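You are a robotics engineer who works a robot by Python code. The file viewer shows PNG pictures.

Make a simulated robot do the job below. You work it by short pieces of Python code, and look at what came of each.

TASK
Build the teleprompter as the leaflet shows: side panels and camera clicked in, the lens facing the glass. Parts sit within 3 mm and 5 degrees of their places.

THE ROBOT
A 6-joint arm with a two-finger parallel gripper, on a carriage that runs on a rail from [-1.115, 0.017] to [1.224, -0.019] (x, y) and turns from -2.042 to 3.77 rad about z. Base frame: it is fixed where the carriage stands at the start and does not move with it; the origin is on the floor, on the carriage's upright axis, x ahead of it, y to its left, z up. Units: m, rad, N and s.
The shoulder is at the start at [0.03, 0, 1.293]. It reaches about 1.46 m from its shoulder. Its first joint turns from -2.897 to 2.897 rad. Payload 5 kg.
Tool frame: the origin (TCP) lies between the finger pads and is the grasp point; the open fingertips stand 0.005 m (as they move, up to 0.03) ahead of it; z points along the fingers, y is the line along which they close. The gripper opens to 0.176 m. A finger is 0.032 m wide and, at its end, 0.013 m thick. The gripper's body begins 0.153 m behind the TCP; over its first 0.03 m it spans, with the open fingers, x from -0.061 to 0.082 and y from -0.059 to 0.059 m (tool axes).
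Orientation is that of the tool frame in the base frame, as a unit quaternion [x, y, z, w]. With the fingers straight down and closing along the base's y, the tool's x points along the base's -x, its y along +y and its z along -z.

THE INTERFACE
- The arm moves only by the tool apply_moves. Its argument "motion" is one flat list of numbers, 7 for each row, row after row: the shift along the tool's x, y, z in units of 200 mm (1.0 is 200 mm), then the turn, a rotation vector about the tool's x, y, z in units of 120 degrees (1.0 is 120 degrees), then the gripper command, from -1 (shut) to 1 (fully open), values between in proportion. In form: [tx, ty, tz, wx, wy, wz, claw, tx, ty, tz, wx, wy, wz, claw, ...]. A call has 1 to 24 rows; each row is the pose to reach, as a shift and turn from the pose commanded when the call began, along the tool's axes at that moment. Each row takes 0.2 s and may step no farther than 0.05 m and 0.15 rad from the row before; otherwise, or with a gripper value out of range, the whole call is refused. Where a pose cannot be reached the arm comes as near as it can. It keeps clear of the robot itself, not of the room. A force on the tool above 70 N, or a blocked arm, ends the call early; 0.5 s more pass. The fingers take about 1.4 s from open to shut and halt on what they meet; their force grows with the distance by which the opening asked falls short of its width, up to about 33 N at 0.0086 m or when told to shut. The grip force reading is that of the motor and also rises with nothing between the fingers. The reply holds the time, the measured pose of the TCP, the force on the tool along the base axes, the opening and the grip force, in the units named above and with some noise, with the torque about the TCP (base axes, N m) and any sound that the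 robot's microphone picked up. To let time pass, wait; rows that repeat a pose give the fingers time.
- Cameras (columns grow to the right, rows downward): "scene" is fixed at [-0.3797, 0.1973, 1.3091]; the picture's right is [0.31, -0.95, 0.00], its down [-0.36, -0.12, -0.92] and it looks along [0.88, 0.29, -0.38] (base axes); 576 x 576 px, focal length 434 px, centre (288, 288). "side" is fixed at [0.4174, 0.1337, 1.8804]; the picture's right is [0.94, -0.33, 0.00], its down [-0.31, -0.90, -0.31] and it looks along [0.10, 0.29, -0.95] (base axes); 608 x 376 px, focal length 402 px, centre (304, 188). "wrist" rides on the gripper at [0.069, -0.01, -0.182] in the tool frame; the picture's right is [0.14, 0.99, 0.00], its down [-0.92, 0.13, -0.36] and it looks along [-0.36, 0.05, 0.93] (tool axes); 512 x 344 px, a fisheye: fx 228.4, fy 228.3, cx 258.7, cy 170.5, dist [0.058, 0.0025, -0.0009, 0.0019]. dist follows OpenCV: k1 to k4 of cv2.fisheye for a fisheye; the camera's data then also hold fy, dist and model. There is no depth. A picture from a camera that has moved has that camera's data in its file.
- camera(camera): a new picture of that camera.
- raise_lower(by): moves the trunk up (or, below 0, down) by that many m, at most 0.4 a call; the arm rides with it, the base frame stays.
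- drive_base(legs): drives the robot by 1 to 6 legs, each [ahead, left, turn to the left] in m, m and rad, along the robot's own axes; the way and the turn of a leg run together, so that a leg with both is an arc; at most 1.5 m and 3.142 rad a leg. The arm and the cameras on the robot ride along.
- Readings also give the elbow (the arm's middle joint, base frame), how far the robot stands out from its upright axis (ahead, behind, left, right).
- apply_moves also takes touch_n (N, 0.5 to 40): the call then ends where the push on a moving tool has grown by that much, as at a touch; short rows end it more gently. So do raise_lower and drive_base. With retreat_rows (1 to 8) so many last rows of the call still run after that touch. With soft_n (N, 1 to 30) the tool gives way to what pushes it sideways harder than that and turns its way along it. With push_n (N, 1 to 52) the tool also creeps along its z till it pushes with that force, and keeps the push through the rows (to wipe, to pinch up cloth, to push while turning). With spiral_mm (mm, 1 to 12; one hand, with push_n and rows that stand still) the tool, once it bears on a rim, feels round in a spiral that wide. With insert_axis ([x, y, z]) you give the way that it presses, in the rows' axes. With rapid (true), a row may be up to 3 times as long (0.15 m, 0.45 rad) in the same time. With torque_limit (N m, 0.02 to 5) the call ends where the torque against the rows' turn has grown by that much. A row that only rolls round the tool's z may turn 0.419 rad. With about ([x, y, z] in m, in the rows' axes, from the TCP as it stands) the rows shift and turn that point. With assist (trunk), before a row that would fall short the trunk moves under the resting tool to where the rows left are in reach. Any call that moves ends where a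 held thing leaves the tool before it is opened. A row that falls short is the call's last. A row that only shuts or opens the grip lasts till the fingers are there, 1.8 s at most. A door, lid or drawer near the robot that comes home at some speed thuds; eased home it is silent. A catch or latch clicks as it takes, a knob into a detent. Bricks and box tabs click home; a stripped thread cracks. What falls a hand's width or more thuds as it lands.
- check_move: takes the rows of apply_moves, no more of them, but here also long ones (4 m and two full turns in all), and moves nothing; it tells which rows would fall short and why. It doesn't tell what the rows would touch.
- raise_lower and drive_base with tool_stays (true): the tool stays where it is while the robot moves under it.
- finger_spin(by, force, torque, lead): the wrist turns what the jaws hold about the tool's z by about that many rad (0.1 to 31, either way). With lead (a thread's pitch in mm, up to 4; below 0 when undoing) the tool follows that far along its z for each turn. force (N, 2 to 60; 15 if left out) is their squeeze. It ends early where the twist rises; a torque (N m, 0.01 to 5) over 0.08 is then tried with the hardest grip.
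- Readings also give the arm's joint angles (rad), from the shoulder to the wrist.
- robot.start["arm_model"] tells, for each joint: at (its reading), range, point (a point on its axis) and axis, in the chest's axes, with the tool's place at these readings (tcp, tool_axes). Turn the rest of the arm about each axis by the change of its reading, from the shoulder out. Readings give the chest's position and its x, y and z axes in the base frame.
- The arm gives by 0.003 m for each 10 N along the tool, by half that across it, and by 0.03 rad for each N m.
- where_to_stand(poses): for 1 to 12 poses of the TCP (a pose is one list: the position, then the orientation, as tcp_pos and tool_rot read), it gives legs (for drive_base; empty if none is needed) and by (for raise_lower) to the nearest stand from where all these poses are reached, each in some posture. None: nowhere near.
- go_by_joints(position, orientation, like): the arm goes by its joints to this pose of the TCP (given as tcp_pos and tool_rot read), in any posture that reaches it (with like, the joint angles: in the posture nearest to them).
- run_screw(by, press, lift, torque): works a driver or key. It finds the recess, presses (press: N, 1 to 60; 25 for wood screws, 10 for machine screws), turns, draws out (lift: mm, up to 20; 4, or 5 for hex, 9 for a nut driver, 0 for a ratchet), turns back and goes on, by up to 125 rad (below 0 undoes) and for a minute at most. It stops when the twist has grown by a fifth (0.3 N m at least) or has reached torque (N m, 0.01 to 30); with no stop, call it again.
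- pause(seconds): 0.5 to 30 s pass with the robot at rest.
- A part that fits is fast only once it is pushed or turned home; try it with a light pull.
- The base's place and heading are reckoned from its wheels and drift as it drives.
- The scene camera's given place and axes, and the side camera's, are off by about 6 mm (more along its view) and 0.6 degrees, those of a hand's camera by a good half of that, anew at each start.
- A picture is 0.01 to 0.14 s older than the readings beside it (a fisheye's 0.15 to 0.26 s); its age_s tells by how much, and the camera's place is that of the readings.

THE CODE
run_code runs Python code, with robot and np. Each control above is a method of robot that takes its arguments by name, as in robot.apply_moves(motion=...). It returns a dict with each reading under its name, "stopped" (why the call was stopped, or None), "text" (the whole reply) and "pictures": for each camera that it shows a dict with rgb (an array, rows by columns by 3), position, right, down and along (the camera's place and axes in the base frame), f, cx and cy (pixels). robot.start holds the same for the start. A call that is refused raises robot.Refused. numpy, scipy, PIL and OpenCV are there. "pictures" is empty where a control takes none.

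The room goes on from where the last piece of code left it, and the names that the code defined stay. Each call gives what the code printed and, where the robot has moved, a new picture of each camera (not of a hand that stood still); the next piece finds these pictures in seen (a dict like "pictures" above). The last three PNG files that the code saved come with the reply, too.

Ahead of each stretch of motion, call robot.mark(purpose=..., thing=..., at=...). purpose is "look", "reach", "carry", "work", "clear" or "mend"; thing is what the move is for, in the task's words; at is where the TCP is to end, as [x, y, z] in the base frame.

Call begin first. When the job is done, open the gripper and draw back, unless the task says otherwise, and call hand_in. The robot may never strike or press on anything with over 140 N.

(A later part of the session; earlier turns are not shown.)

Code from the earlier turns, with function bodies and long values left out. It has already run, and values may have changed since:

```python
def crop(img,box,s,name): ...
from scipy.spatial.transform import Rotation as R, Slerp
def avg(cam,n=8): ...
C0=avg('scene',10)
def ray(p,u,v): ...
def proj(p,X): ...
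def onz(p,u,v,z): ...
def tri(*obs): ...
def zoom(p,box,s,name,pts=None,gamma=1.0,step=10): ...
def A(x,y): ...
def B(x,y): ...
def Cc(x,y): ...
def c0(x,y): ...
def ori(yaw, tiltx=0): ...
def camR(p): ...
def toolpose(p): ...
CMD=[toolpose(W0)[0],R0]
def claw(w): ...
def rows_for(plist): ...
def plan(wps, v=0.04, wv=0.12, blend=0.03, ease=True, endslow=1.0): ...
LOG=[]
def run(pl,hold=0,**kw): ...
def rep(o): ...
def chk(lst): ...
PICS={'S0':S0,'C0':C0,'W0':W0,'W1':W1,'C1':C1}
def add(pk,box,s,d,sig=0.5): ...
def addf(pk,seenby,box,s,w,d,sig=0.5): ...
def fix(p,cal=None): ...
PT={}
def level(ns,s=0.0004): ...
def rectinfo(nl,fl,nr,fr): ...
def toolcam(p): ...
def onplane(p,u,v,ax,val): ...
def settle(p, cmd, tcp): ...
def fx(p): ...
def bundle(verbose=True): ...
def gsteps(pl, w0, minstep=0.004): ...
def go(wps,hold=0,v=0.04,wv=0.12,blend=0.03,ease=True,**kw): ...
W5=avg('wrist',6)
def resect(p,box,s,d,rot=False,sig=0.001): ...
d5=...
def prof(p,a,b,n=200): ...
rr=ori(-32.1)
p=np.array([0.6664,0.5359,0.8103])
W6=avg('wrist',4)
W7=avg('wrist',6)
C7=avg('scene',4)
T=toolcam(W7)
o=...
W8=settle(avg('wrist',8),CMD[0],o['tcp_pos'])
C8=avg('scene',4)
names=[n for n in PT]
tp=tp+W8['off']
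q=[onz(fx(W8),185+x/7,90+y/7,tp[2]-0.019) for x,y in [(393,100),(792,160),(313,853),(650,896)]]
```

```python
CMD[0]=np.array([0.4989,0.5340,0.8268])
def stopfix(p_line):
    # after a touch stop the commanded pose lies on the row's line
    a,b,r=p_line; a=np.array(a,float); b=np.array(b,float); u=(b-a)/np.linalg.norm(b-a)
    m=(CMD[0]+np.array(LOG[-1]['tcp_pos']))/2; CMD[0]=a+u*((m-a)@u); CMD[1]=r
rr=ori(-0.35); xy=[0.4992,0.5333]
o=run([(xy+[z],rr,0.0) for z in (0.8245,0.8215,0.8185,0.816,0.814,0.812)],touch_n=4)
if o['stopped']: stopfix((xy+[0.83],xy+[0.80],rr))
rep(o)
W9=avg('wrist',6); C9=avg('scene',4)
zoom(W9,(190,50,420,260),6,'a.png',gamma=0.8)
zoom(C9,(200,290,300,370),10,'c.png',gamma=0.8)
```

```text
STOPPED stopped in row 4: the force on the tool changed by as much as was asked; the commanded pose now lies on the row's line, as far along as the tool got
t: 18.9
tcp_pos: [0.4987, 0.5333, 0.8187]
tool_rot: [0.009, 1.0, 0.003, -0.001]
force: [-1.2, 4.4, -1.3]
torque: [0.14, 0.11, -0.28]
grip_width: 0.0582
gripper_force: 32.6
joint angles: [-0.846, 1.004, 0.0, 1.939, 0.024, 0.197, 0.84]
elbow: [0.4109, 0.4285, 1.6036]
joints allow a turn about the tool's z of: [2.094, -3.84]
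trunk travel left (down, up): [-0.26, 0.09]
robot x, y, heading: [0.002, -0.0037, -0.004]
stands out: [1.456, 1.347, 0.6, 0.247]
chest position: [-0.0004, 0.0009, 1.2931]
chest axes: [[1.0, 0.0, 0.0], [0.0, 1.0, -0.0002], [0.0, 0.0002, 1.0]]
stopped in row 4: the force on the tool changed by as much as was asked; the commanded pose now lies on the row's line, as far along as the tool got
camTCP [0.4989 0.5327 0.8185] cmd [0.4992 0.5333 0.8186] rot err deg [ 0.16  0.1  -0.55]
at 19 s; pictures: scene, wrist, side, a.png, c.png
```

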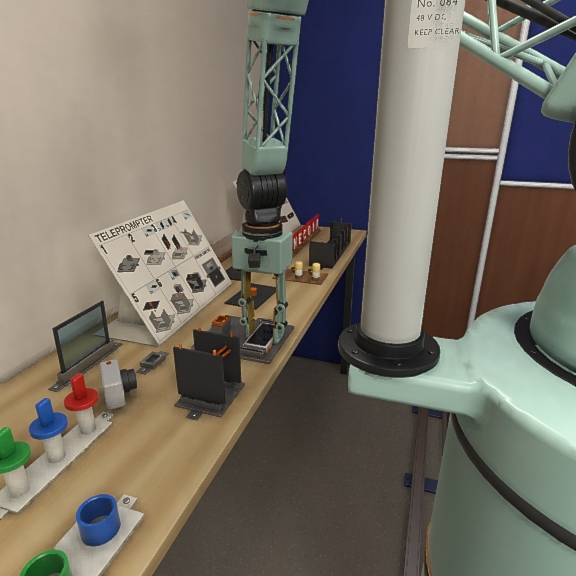

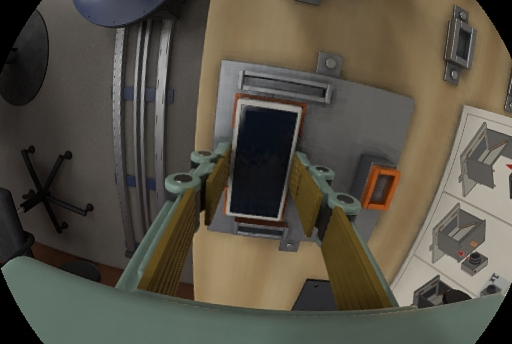

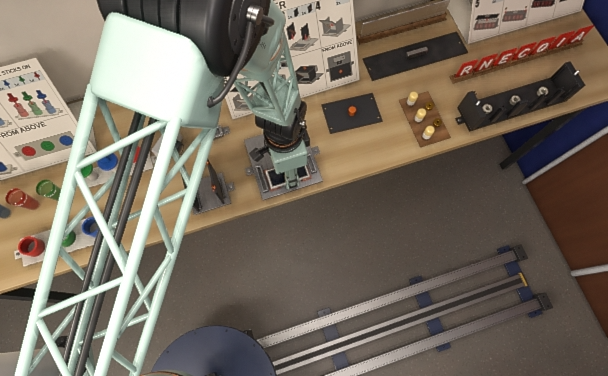

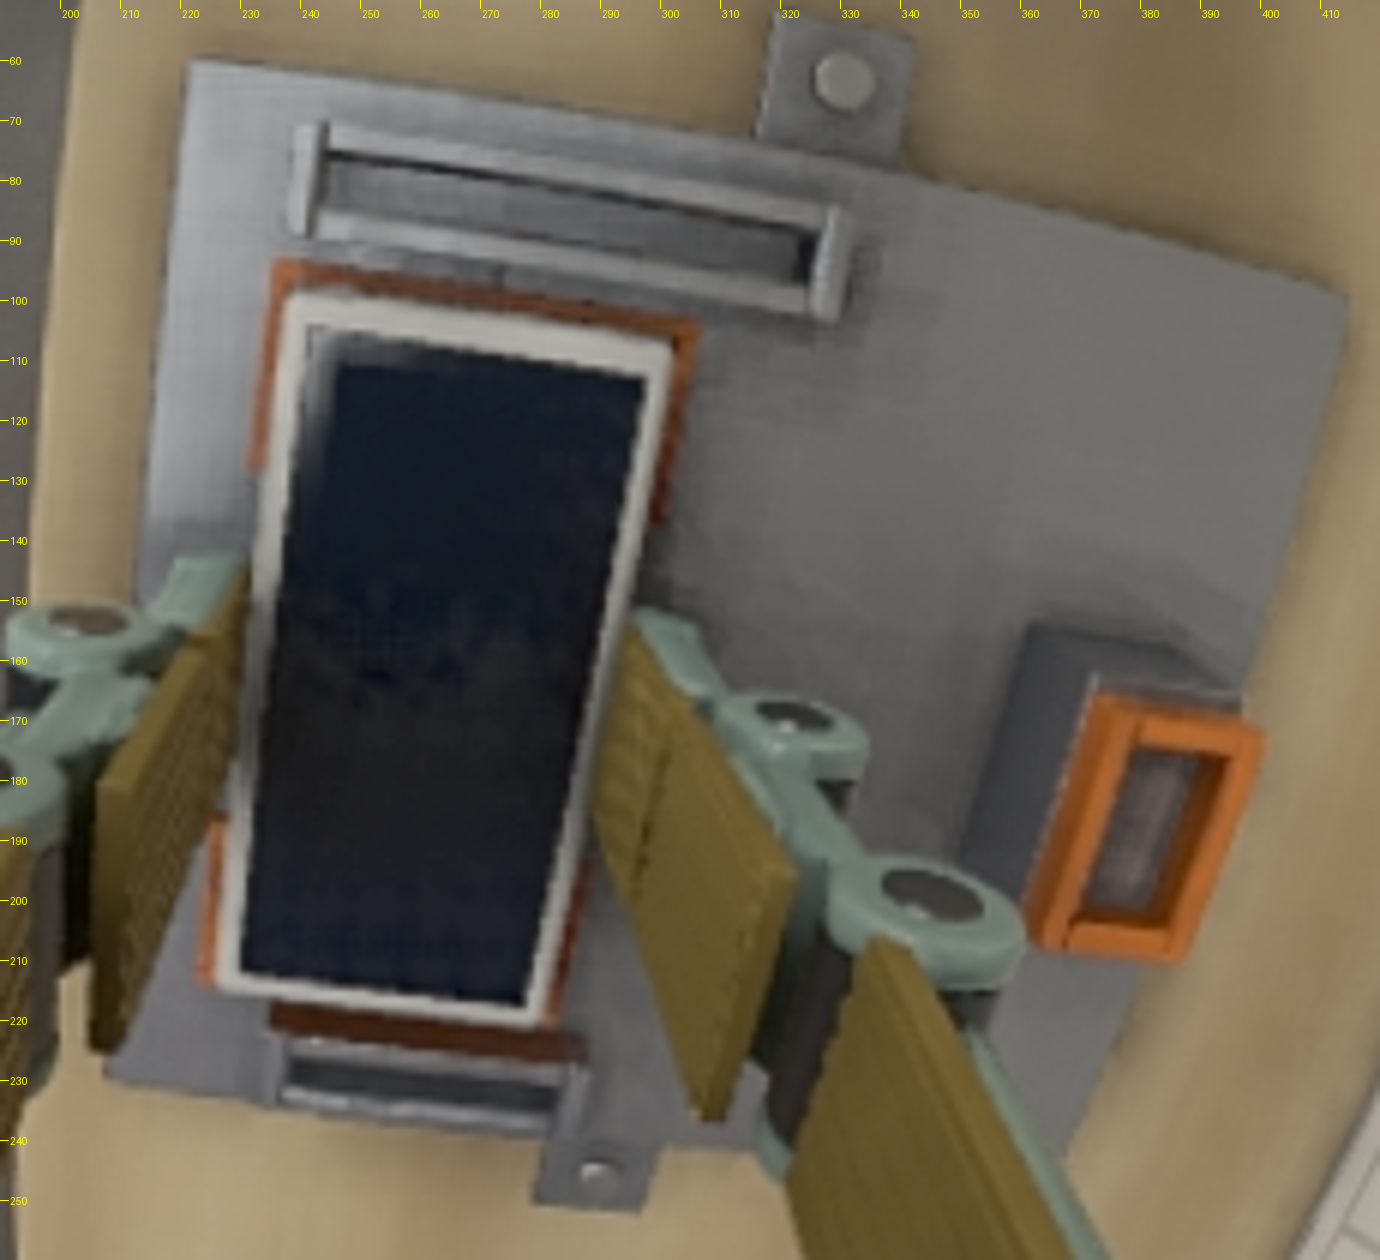

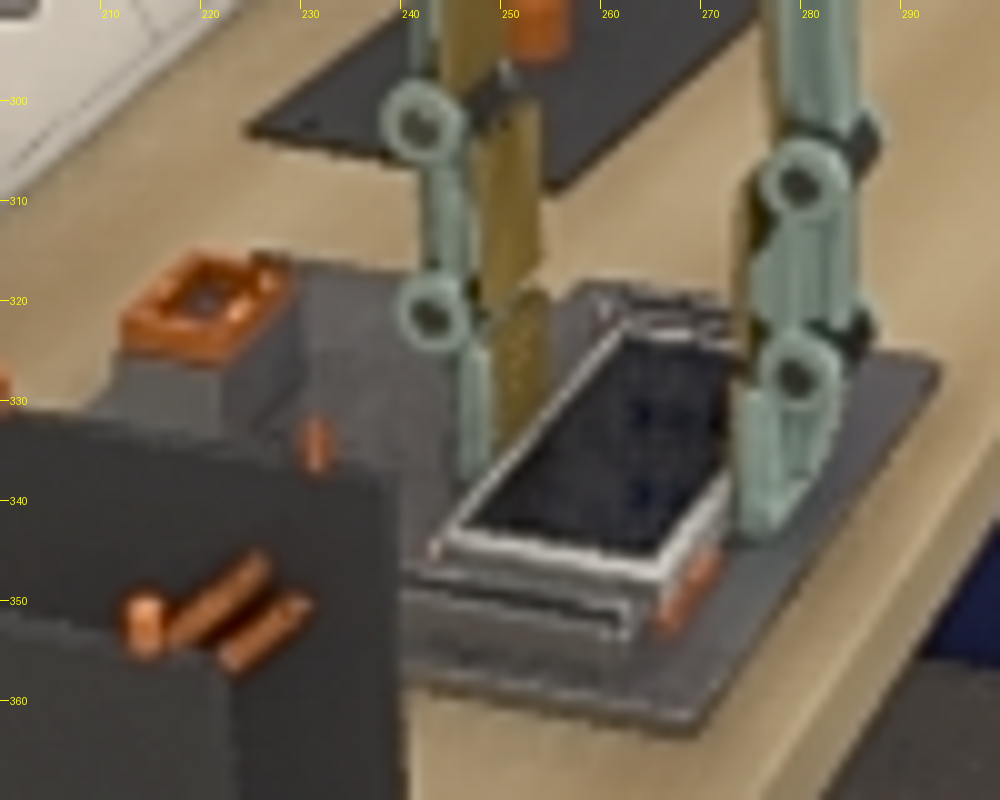

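```python
rr=ori(-0.6); xy=[0.4992,0.5339]
o=run([(xy+[z],rr,0.0) for z in (0.818,0.816,0.814,0.8125)],touch_n=7)
if o['stopped']: stopfix((xy+[0.83],xy+[0.80],rr))
rep(o)
W9=avg('wrist',6); C9=avg('scene',4)
zoom(W9,(190,50,420,260),6,'a.png',gamma=0.8)
```

```text
STOPPED stopped in row 4: the force on the tool changed by as much as was asked; the commanded pose now lies on the row's line, as far along as the tool got
t: 20.2
tcp_pos: [0.4987, 0.5333, 0.8183]
tool_rot: [0.01, 1.0, 0.002, 0.0]
force: [0.2, -0.3, -0.8]
torque: [-0.01, -0.06, -0.04]
grip_width: 0.0582
gripper_force: 32.3
joint angles: [-0.848, 1.004, 0.0, 1.941, 0.012, 0.195, 0.852]
elbow: [0.4084, 0.4303, 1.6017]
joints allow a turn about the tool's z of: [2.094, -3.84]
trunk travel left (down, up): [-0.26, 0.09]
robot x, y, heading: [0.002, -0.0037, -0.004]
stands out: [1.456, 1.347, 0.6, 0.247]
chest position: [-0.0004, 0.0007, 1.2931]
chest axes: [[1.0, -0.0001, 0.0], [0.0001, 1.0, 0.0], [0.0, 0.0, 1.0]]
stopped in row 4: the force on the tool changed by as much as was asked; the commanded pose now lies on the row's line, as far along as the tool got
camTCP [0.4984 0.5324 0.8183] cmd [0.4992 0.5339 0.8183] rot err deg [ 0.16 -0.04 -0.37]
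at 20 s; pictures: scene, wrist, side, a.png
```

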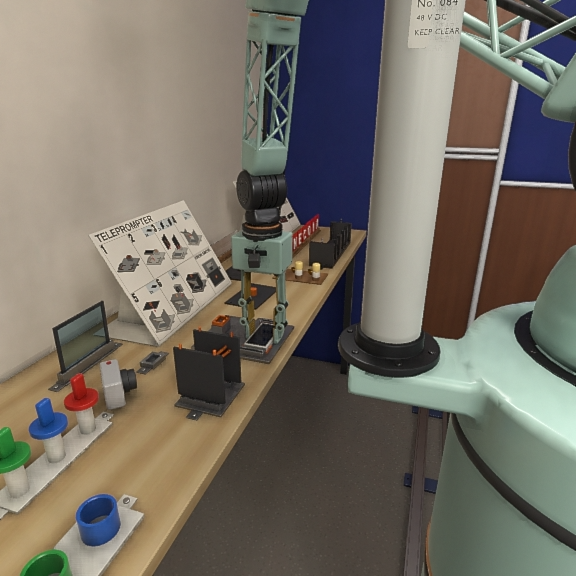

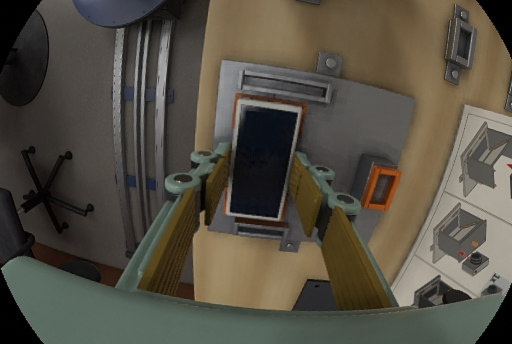

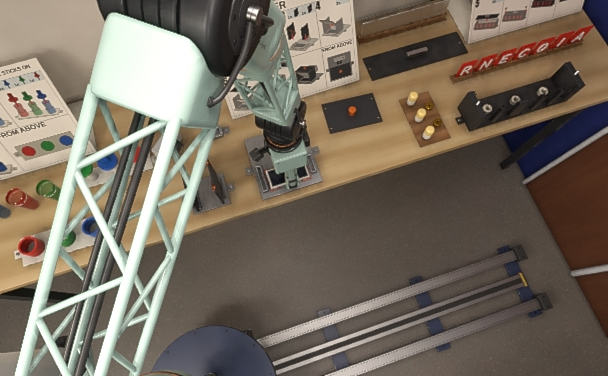

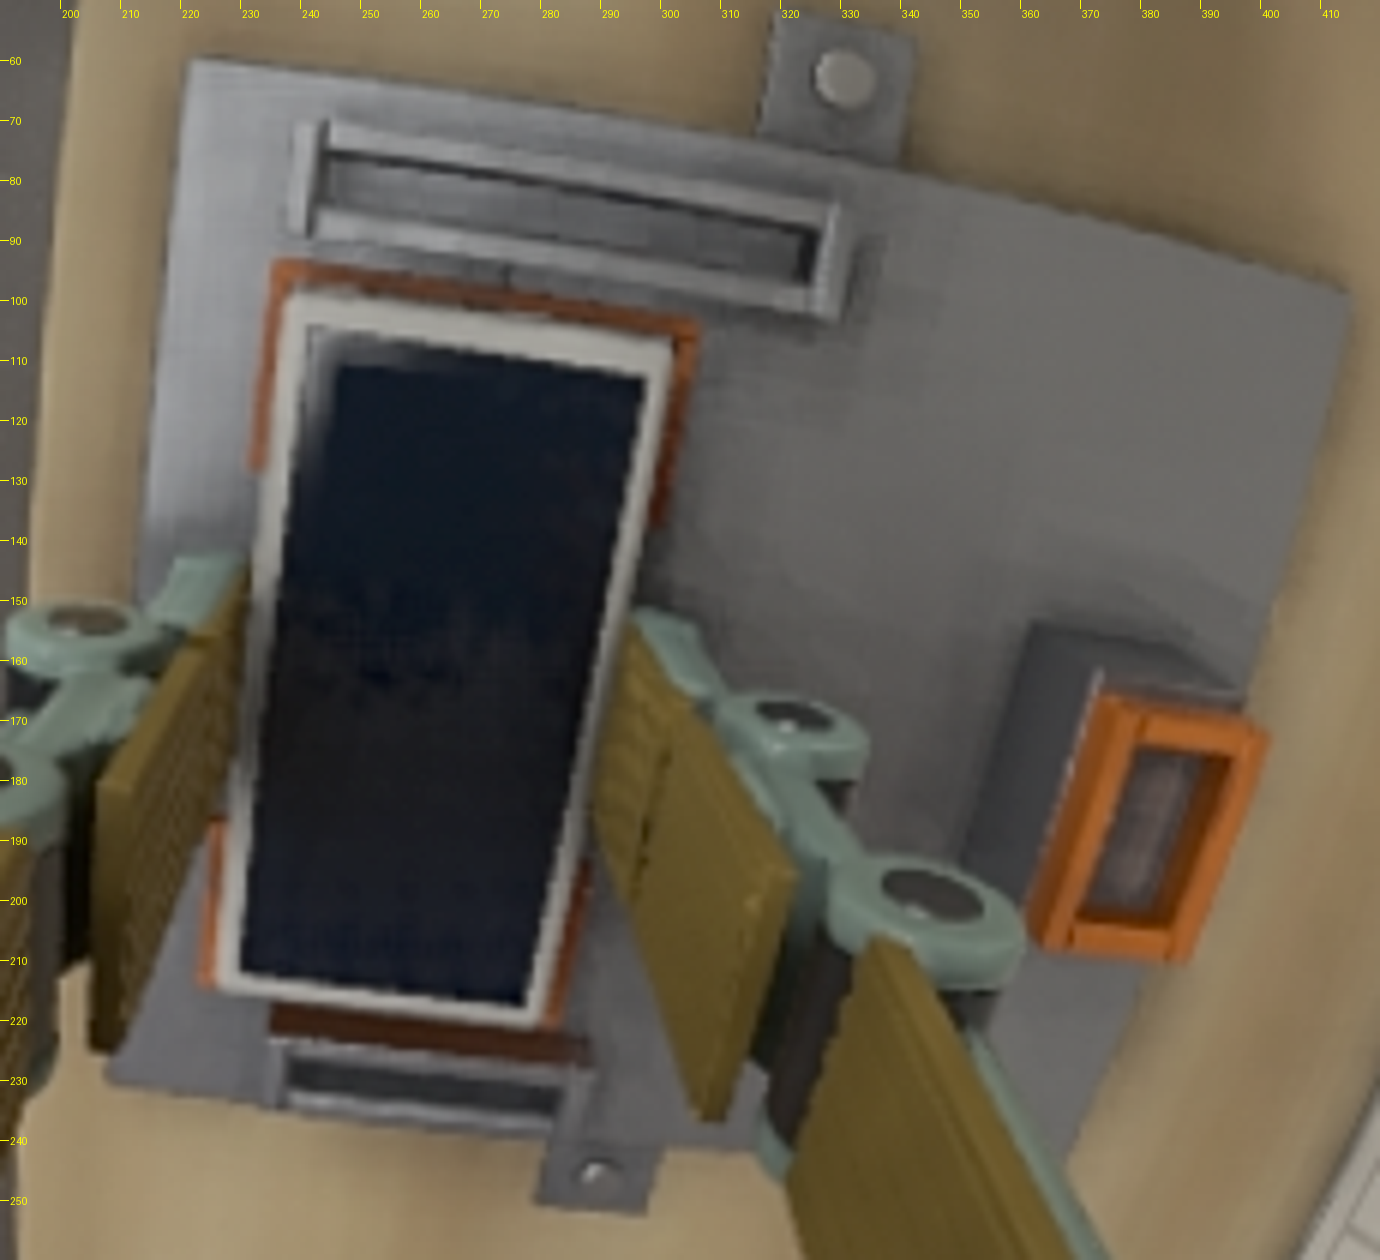

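```python
rr=ori(-0.6); xy=[0.4992,0.5348]
o=run([(xy+[z],rr,0.0) for z in (0.8183,0.817,0.8155)],hold=2)
rep(o)
W9=avg('wrist',6); C9=avg('scene',4)
zoom(W9,(190,50,420,260),6,'a.png',gamma=0.8)
zoom(C9,(230,310,300,370),16,'c.png',gamma=0.8)
```

```text
t: 21.2
tcp_pos: [0.4979, 0.5342, 0.8187]
tool_rot: [0.01, 1.0, 0.002, 0.0]
force: [-2.1, -0.7, 5.3]
mean force: [-2.03, -0.74, 6.0]
torque: [-0.04, -0.04, 0.0]
grip_width: 0.0582
gripper_force: 32.3
joint angles: [-0.85, 1.004, 0.0, 1.937, 0.012, 0.197, 0.853]
elbow: [0.4083, 0.4295, 1.605]
joints allow a turn about the tool's z of: [2.094, -3.84]
trunk travel left (down, up): [-0.26, 0.09]
robot x, y, heading: [0.002, -0.0037, -0.004]
stands out: [1.456, 1.347, 0.601, 0.247]
chest position: [-0.0007, 0.0006, 1.2931]
chest axes: [[1.0, 0.0001, 0.0002], [-0.0001, 1.0, 0.0001], [-0.0002, -0.0001, 1.0]]
camTCP [0.497  0.5355 0.8178] cmd [0.4992 0.5348 0.8155] rot err deg [ 0.29  0.07 -0.28]
at 21 s; pictures: scene, wrist, side, a.png, c.png
```

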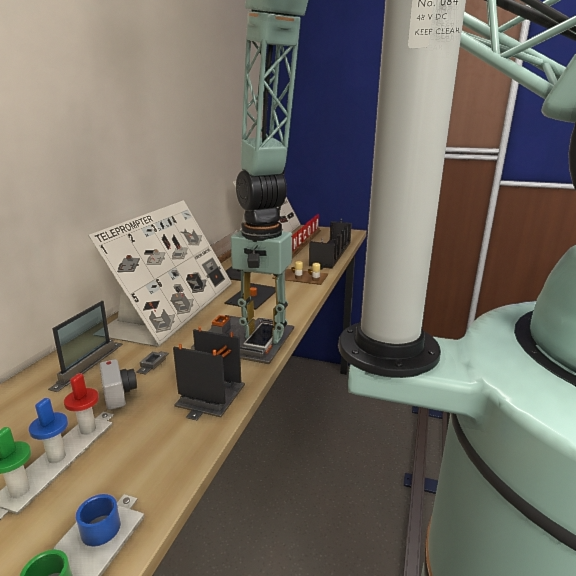

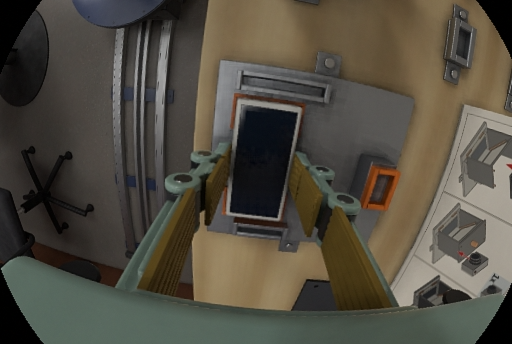

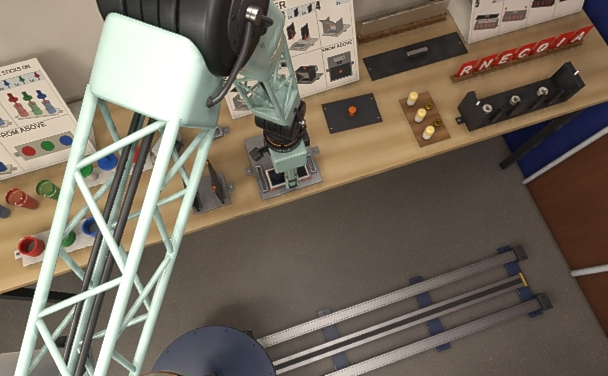

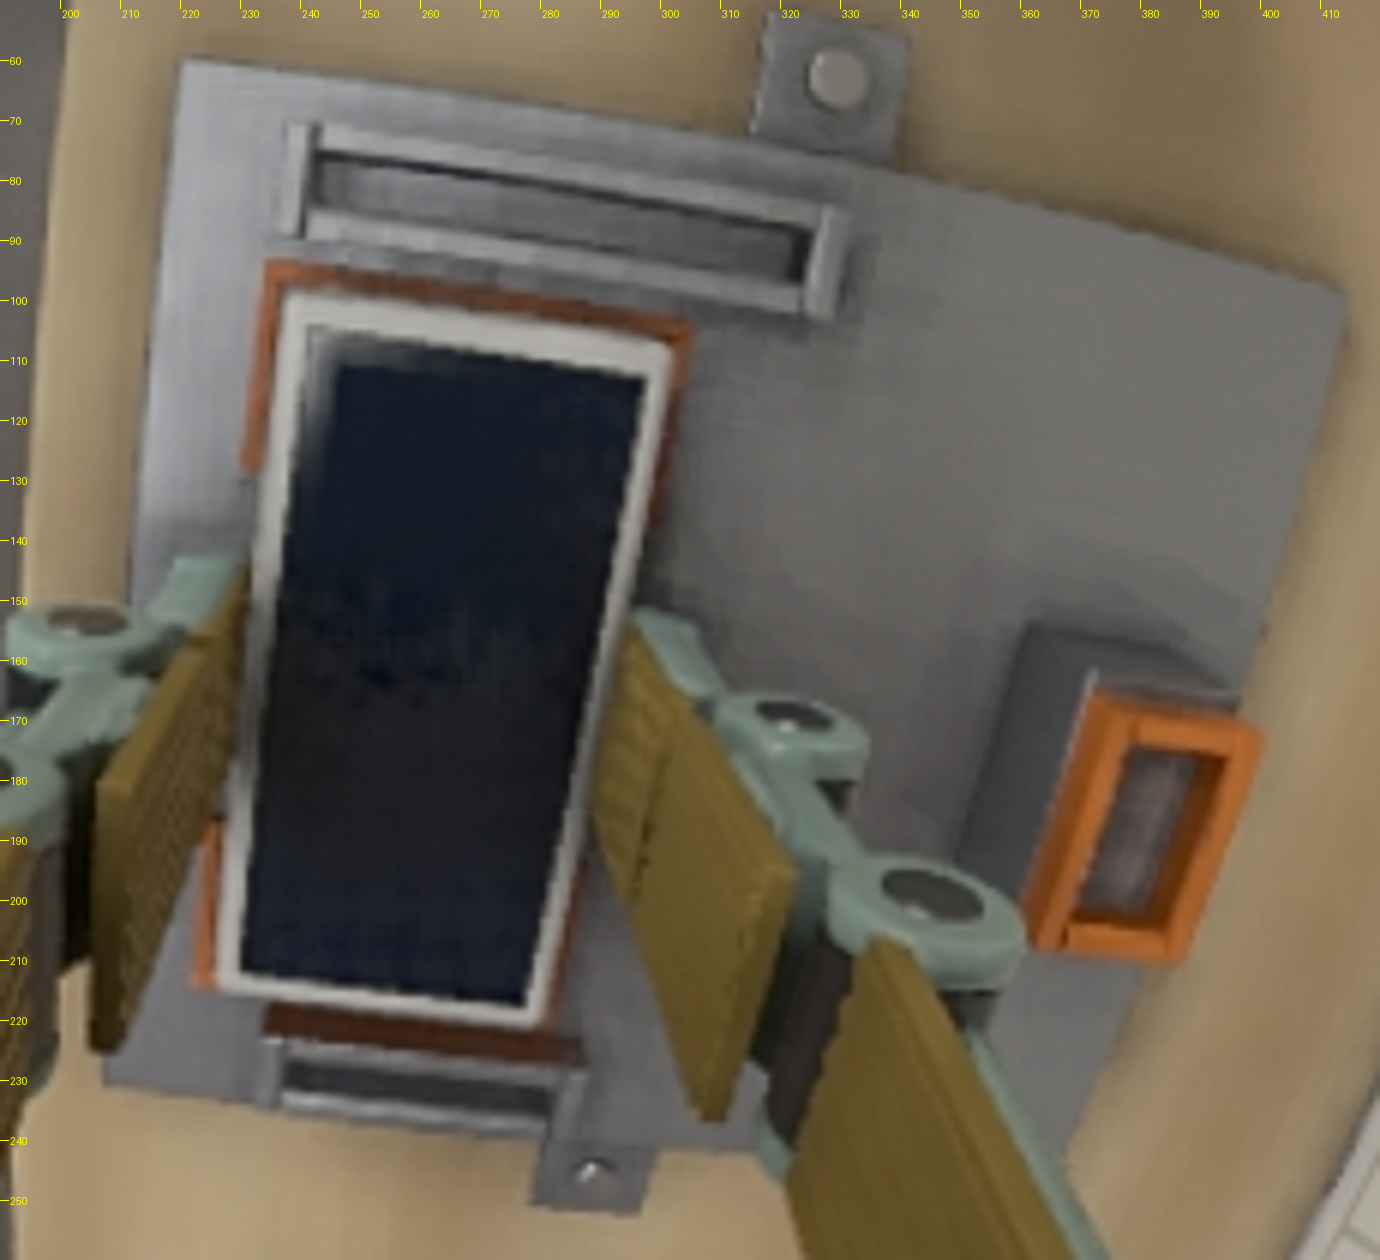

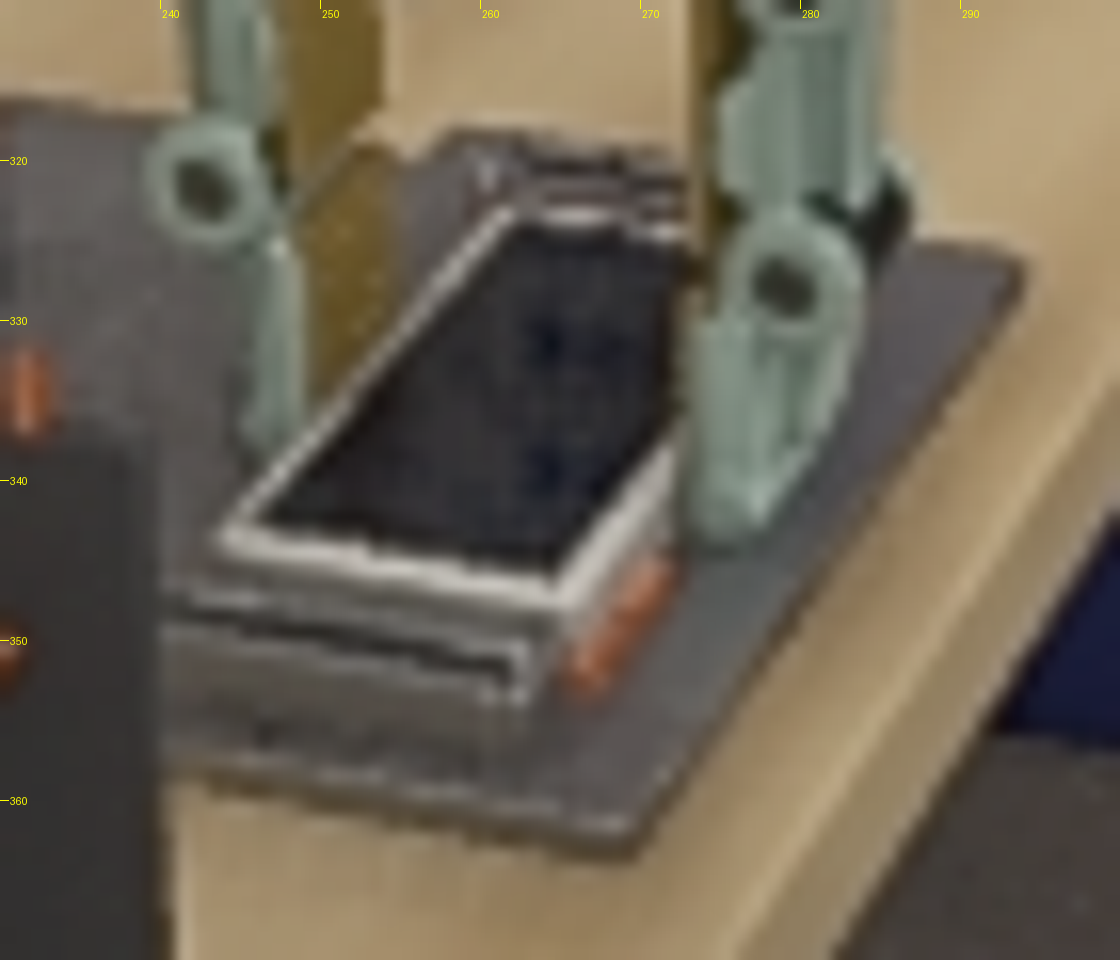

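```python
robot.mark(purpose='clear',thing='phone',at=[0.497,0.535,0.87])
CMD[0]=CMD[0]+[-0.0007,0,0]; p=np.array([0.4985,0.5346,0.8185])
o=run([(p,rr,0.0),(p,rr,0.072)],hold=1); print(o['grip_width'],o['force'])
robot.mark(purpose='reach',thing='right side panel',at=[0.299,0.557,0.905])
o=go([([0.497,0.535,0.875],ori(0),0.072),([0.40,0.548,0.972],ori(50),0.056),([0.299,0.557,0.962],ori(89),0.040)],v=0.04,wv=0.135,blend=0.04,hold=1)
rep(o)
W10=settle(avg('wrist',8),CMD[0],o['tcp_pos']); C10=avg('scene',4); S10=avg('side',4)
names=[n for n in PT]
zoom(W10,(0,0,512,344),3,'b.png',step=20)
zoom(W10,(200,70,400,260),7,'a.png',pts=proj(fx(W10),np.array([PT[n] for n in names])),gamma=0.65)
zoom(C10,(160,270,320,430),7,'c.png',gamma=0.7)
```

```text
0.072 [0.3, 0.2, 0.1]
t: 25.7
tcp_pos: [0.2995, 0.5561, 0.9621]
tool_rot: [-0.7, 0.715, 0.0, 0.001]
force: [-0.5, 0.4, 0.5]
torque: [-0.01, -0.03, 0.05]
grip_width: 0.0402
gripper_force: 0.1
joint angles: [-1.121, 0.737, 0.0, 2.18, -0.003, 0.225, -0.424]
elbow: [0.2327, 0.4243, 1.7425]
joints allow a turn about the tool's z of: [3.491, -2.618]
trunk travel left (down, up): [-0.26, 0.09]
robot x, y, heading: [0.002, -0.0037, -0.004]
stands out: [1.456, 1.347, 0.623, 0.247]
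chest position: [-0.0005, 0.0008, 1.2931]
chest axes: [[1.0, 0.0, 0.0001], [0.0, 1.0, 0.0], [-0.0001, 0.0, 1.0]]
camTCP [0.2988 0.5573 0.9619] cmd [0.299 0.557 0.962] rot err deg [ 0.05 -0.06 -0.19]
at 26 s; pictures: scene, wrist, side, b.png, a.png, c.png
```

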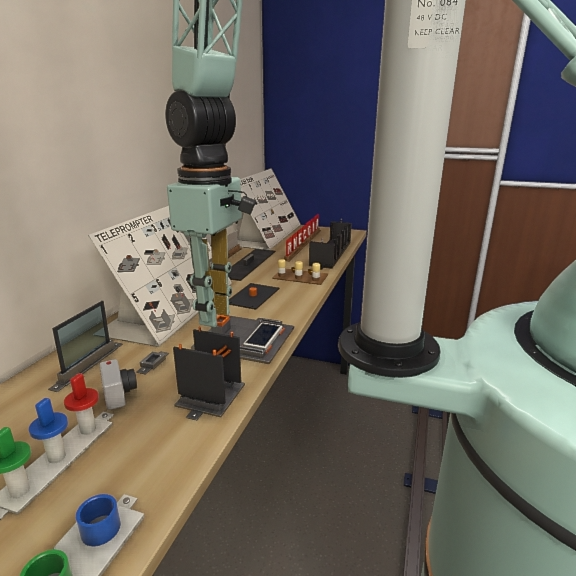

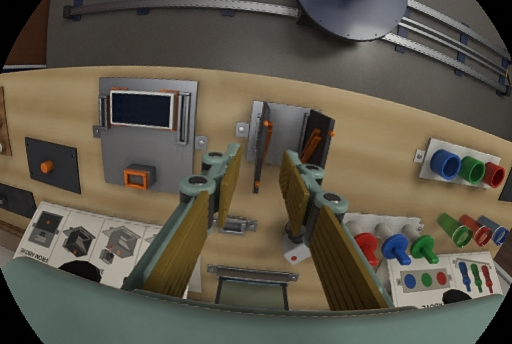

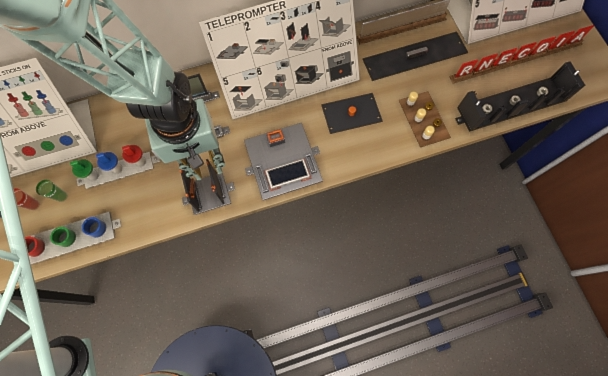

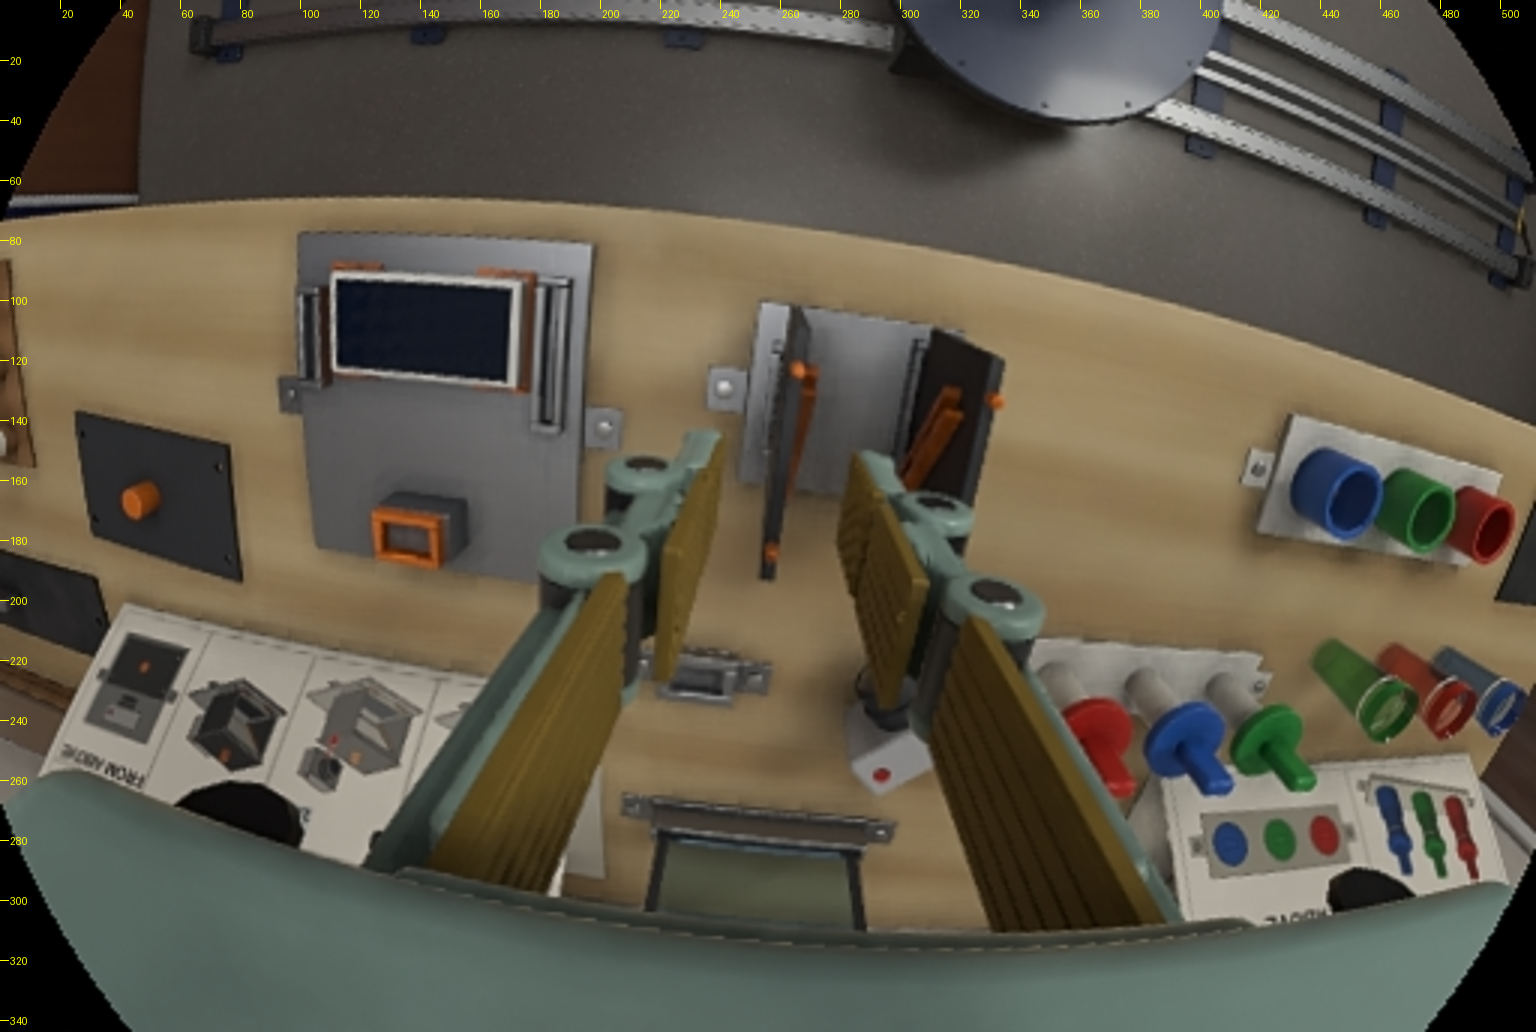

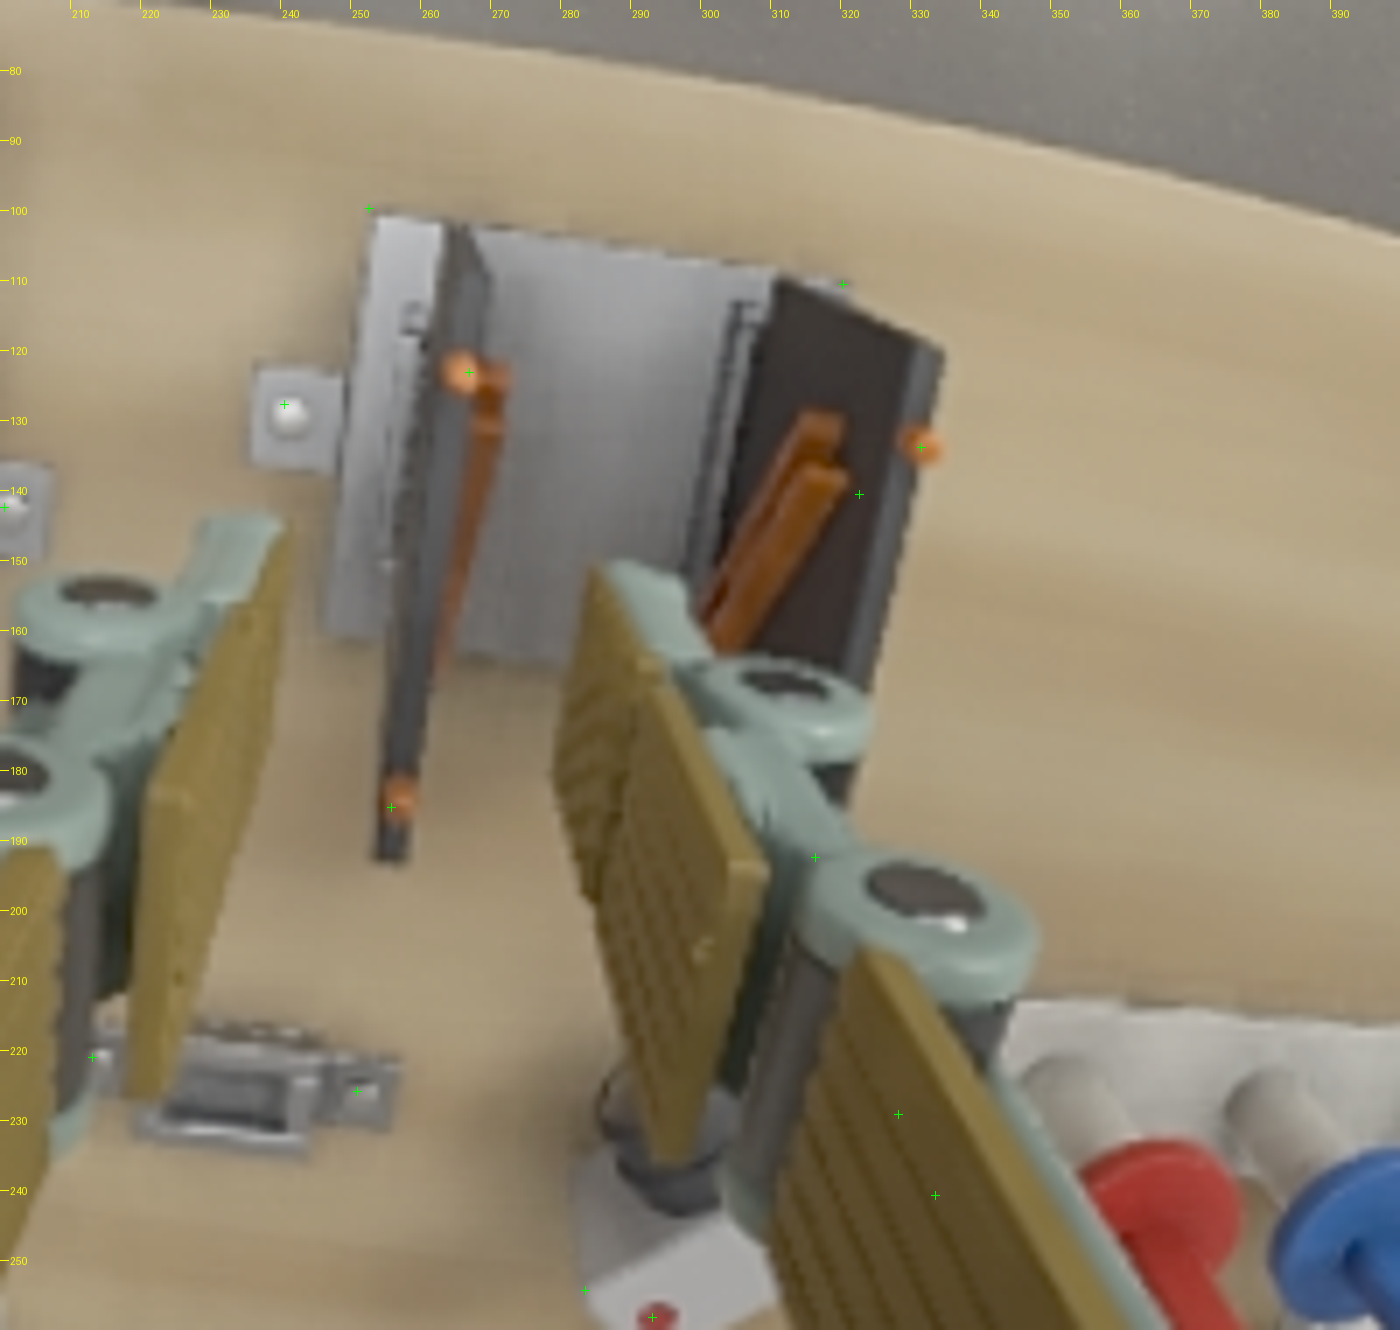

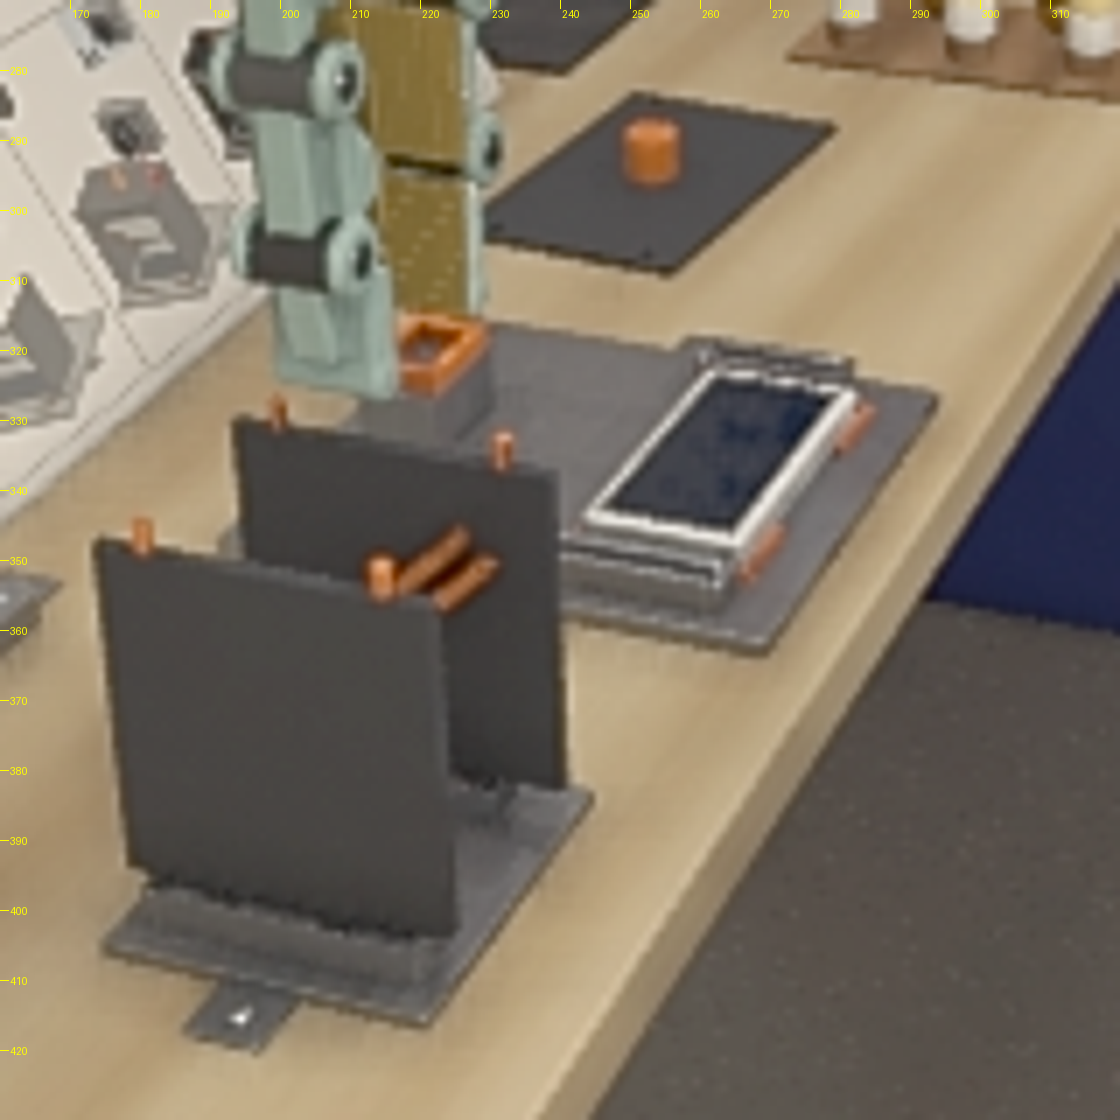

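```python
PICS['W10']=W10
zoom(W10,(15,65,215,205),7,'a.png',pts=proj(fx(W10),np.array([PT[n] for n in names])),gamma=0.7)
zoom(W10,(235,95,345,200),12,'b.png',gamma=0.55)
zoom(C0,(168,322,250,422),13,'c.png',gamma=0.55)
```

```text
at 26 s; pictures: a.png, b.png, c.png
```

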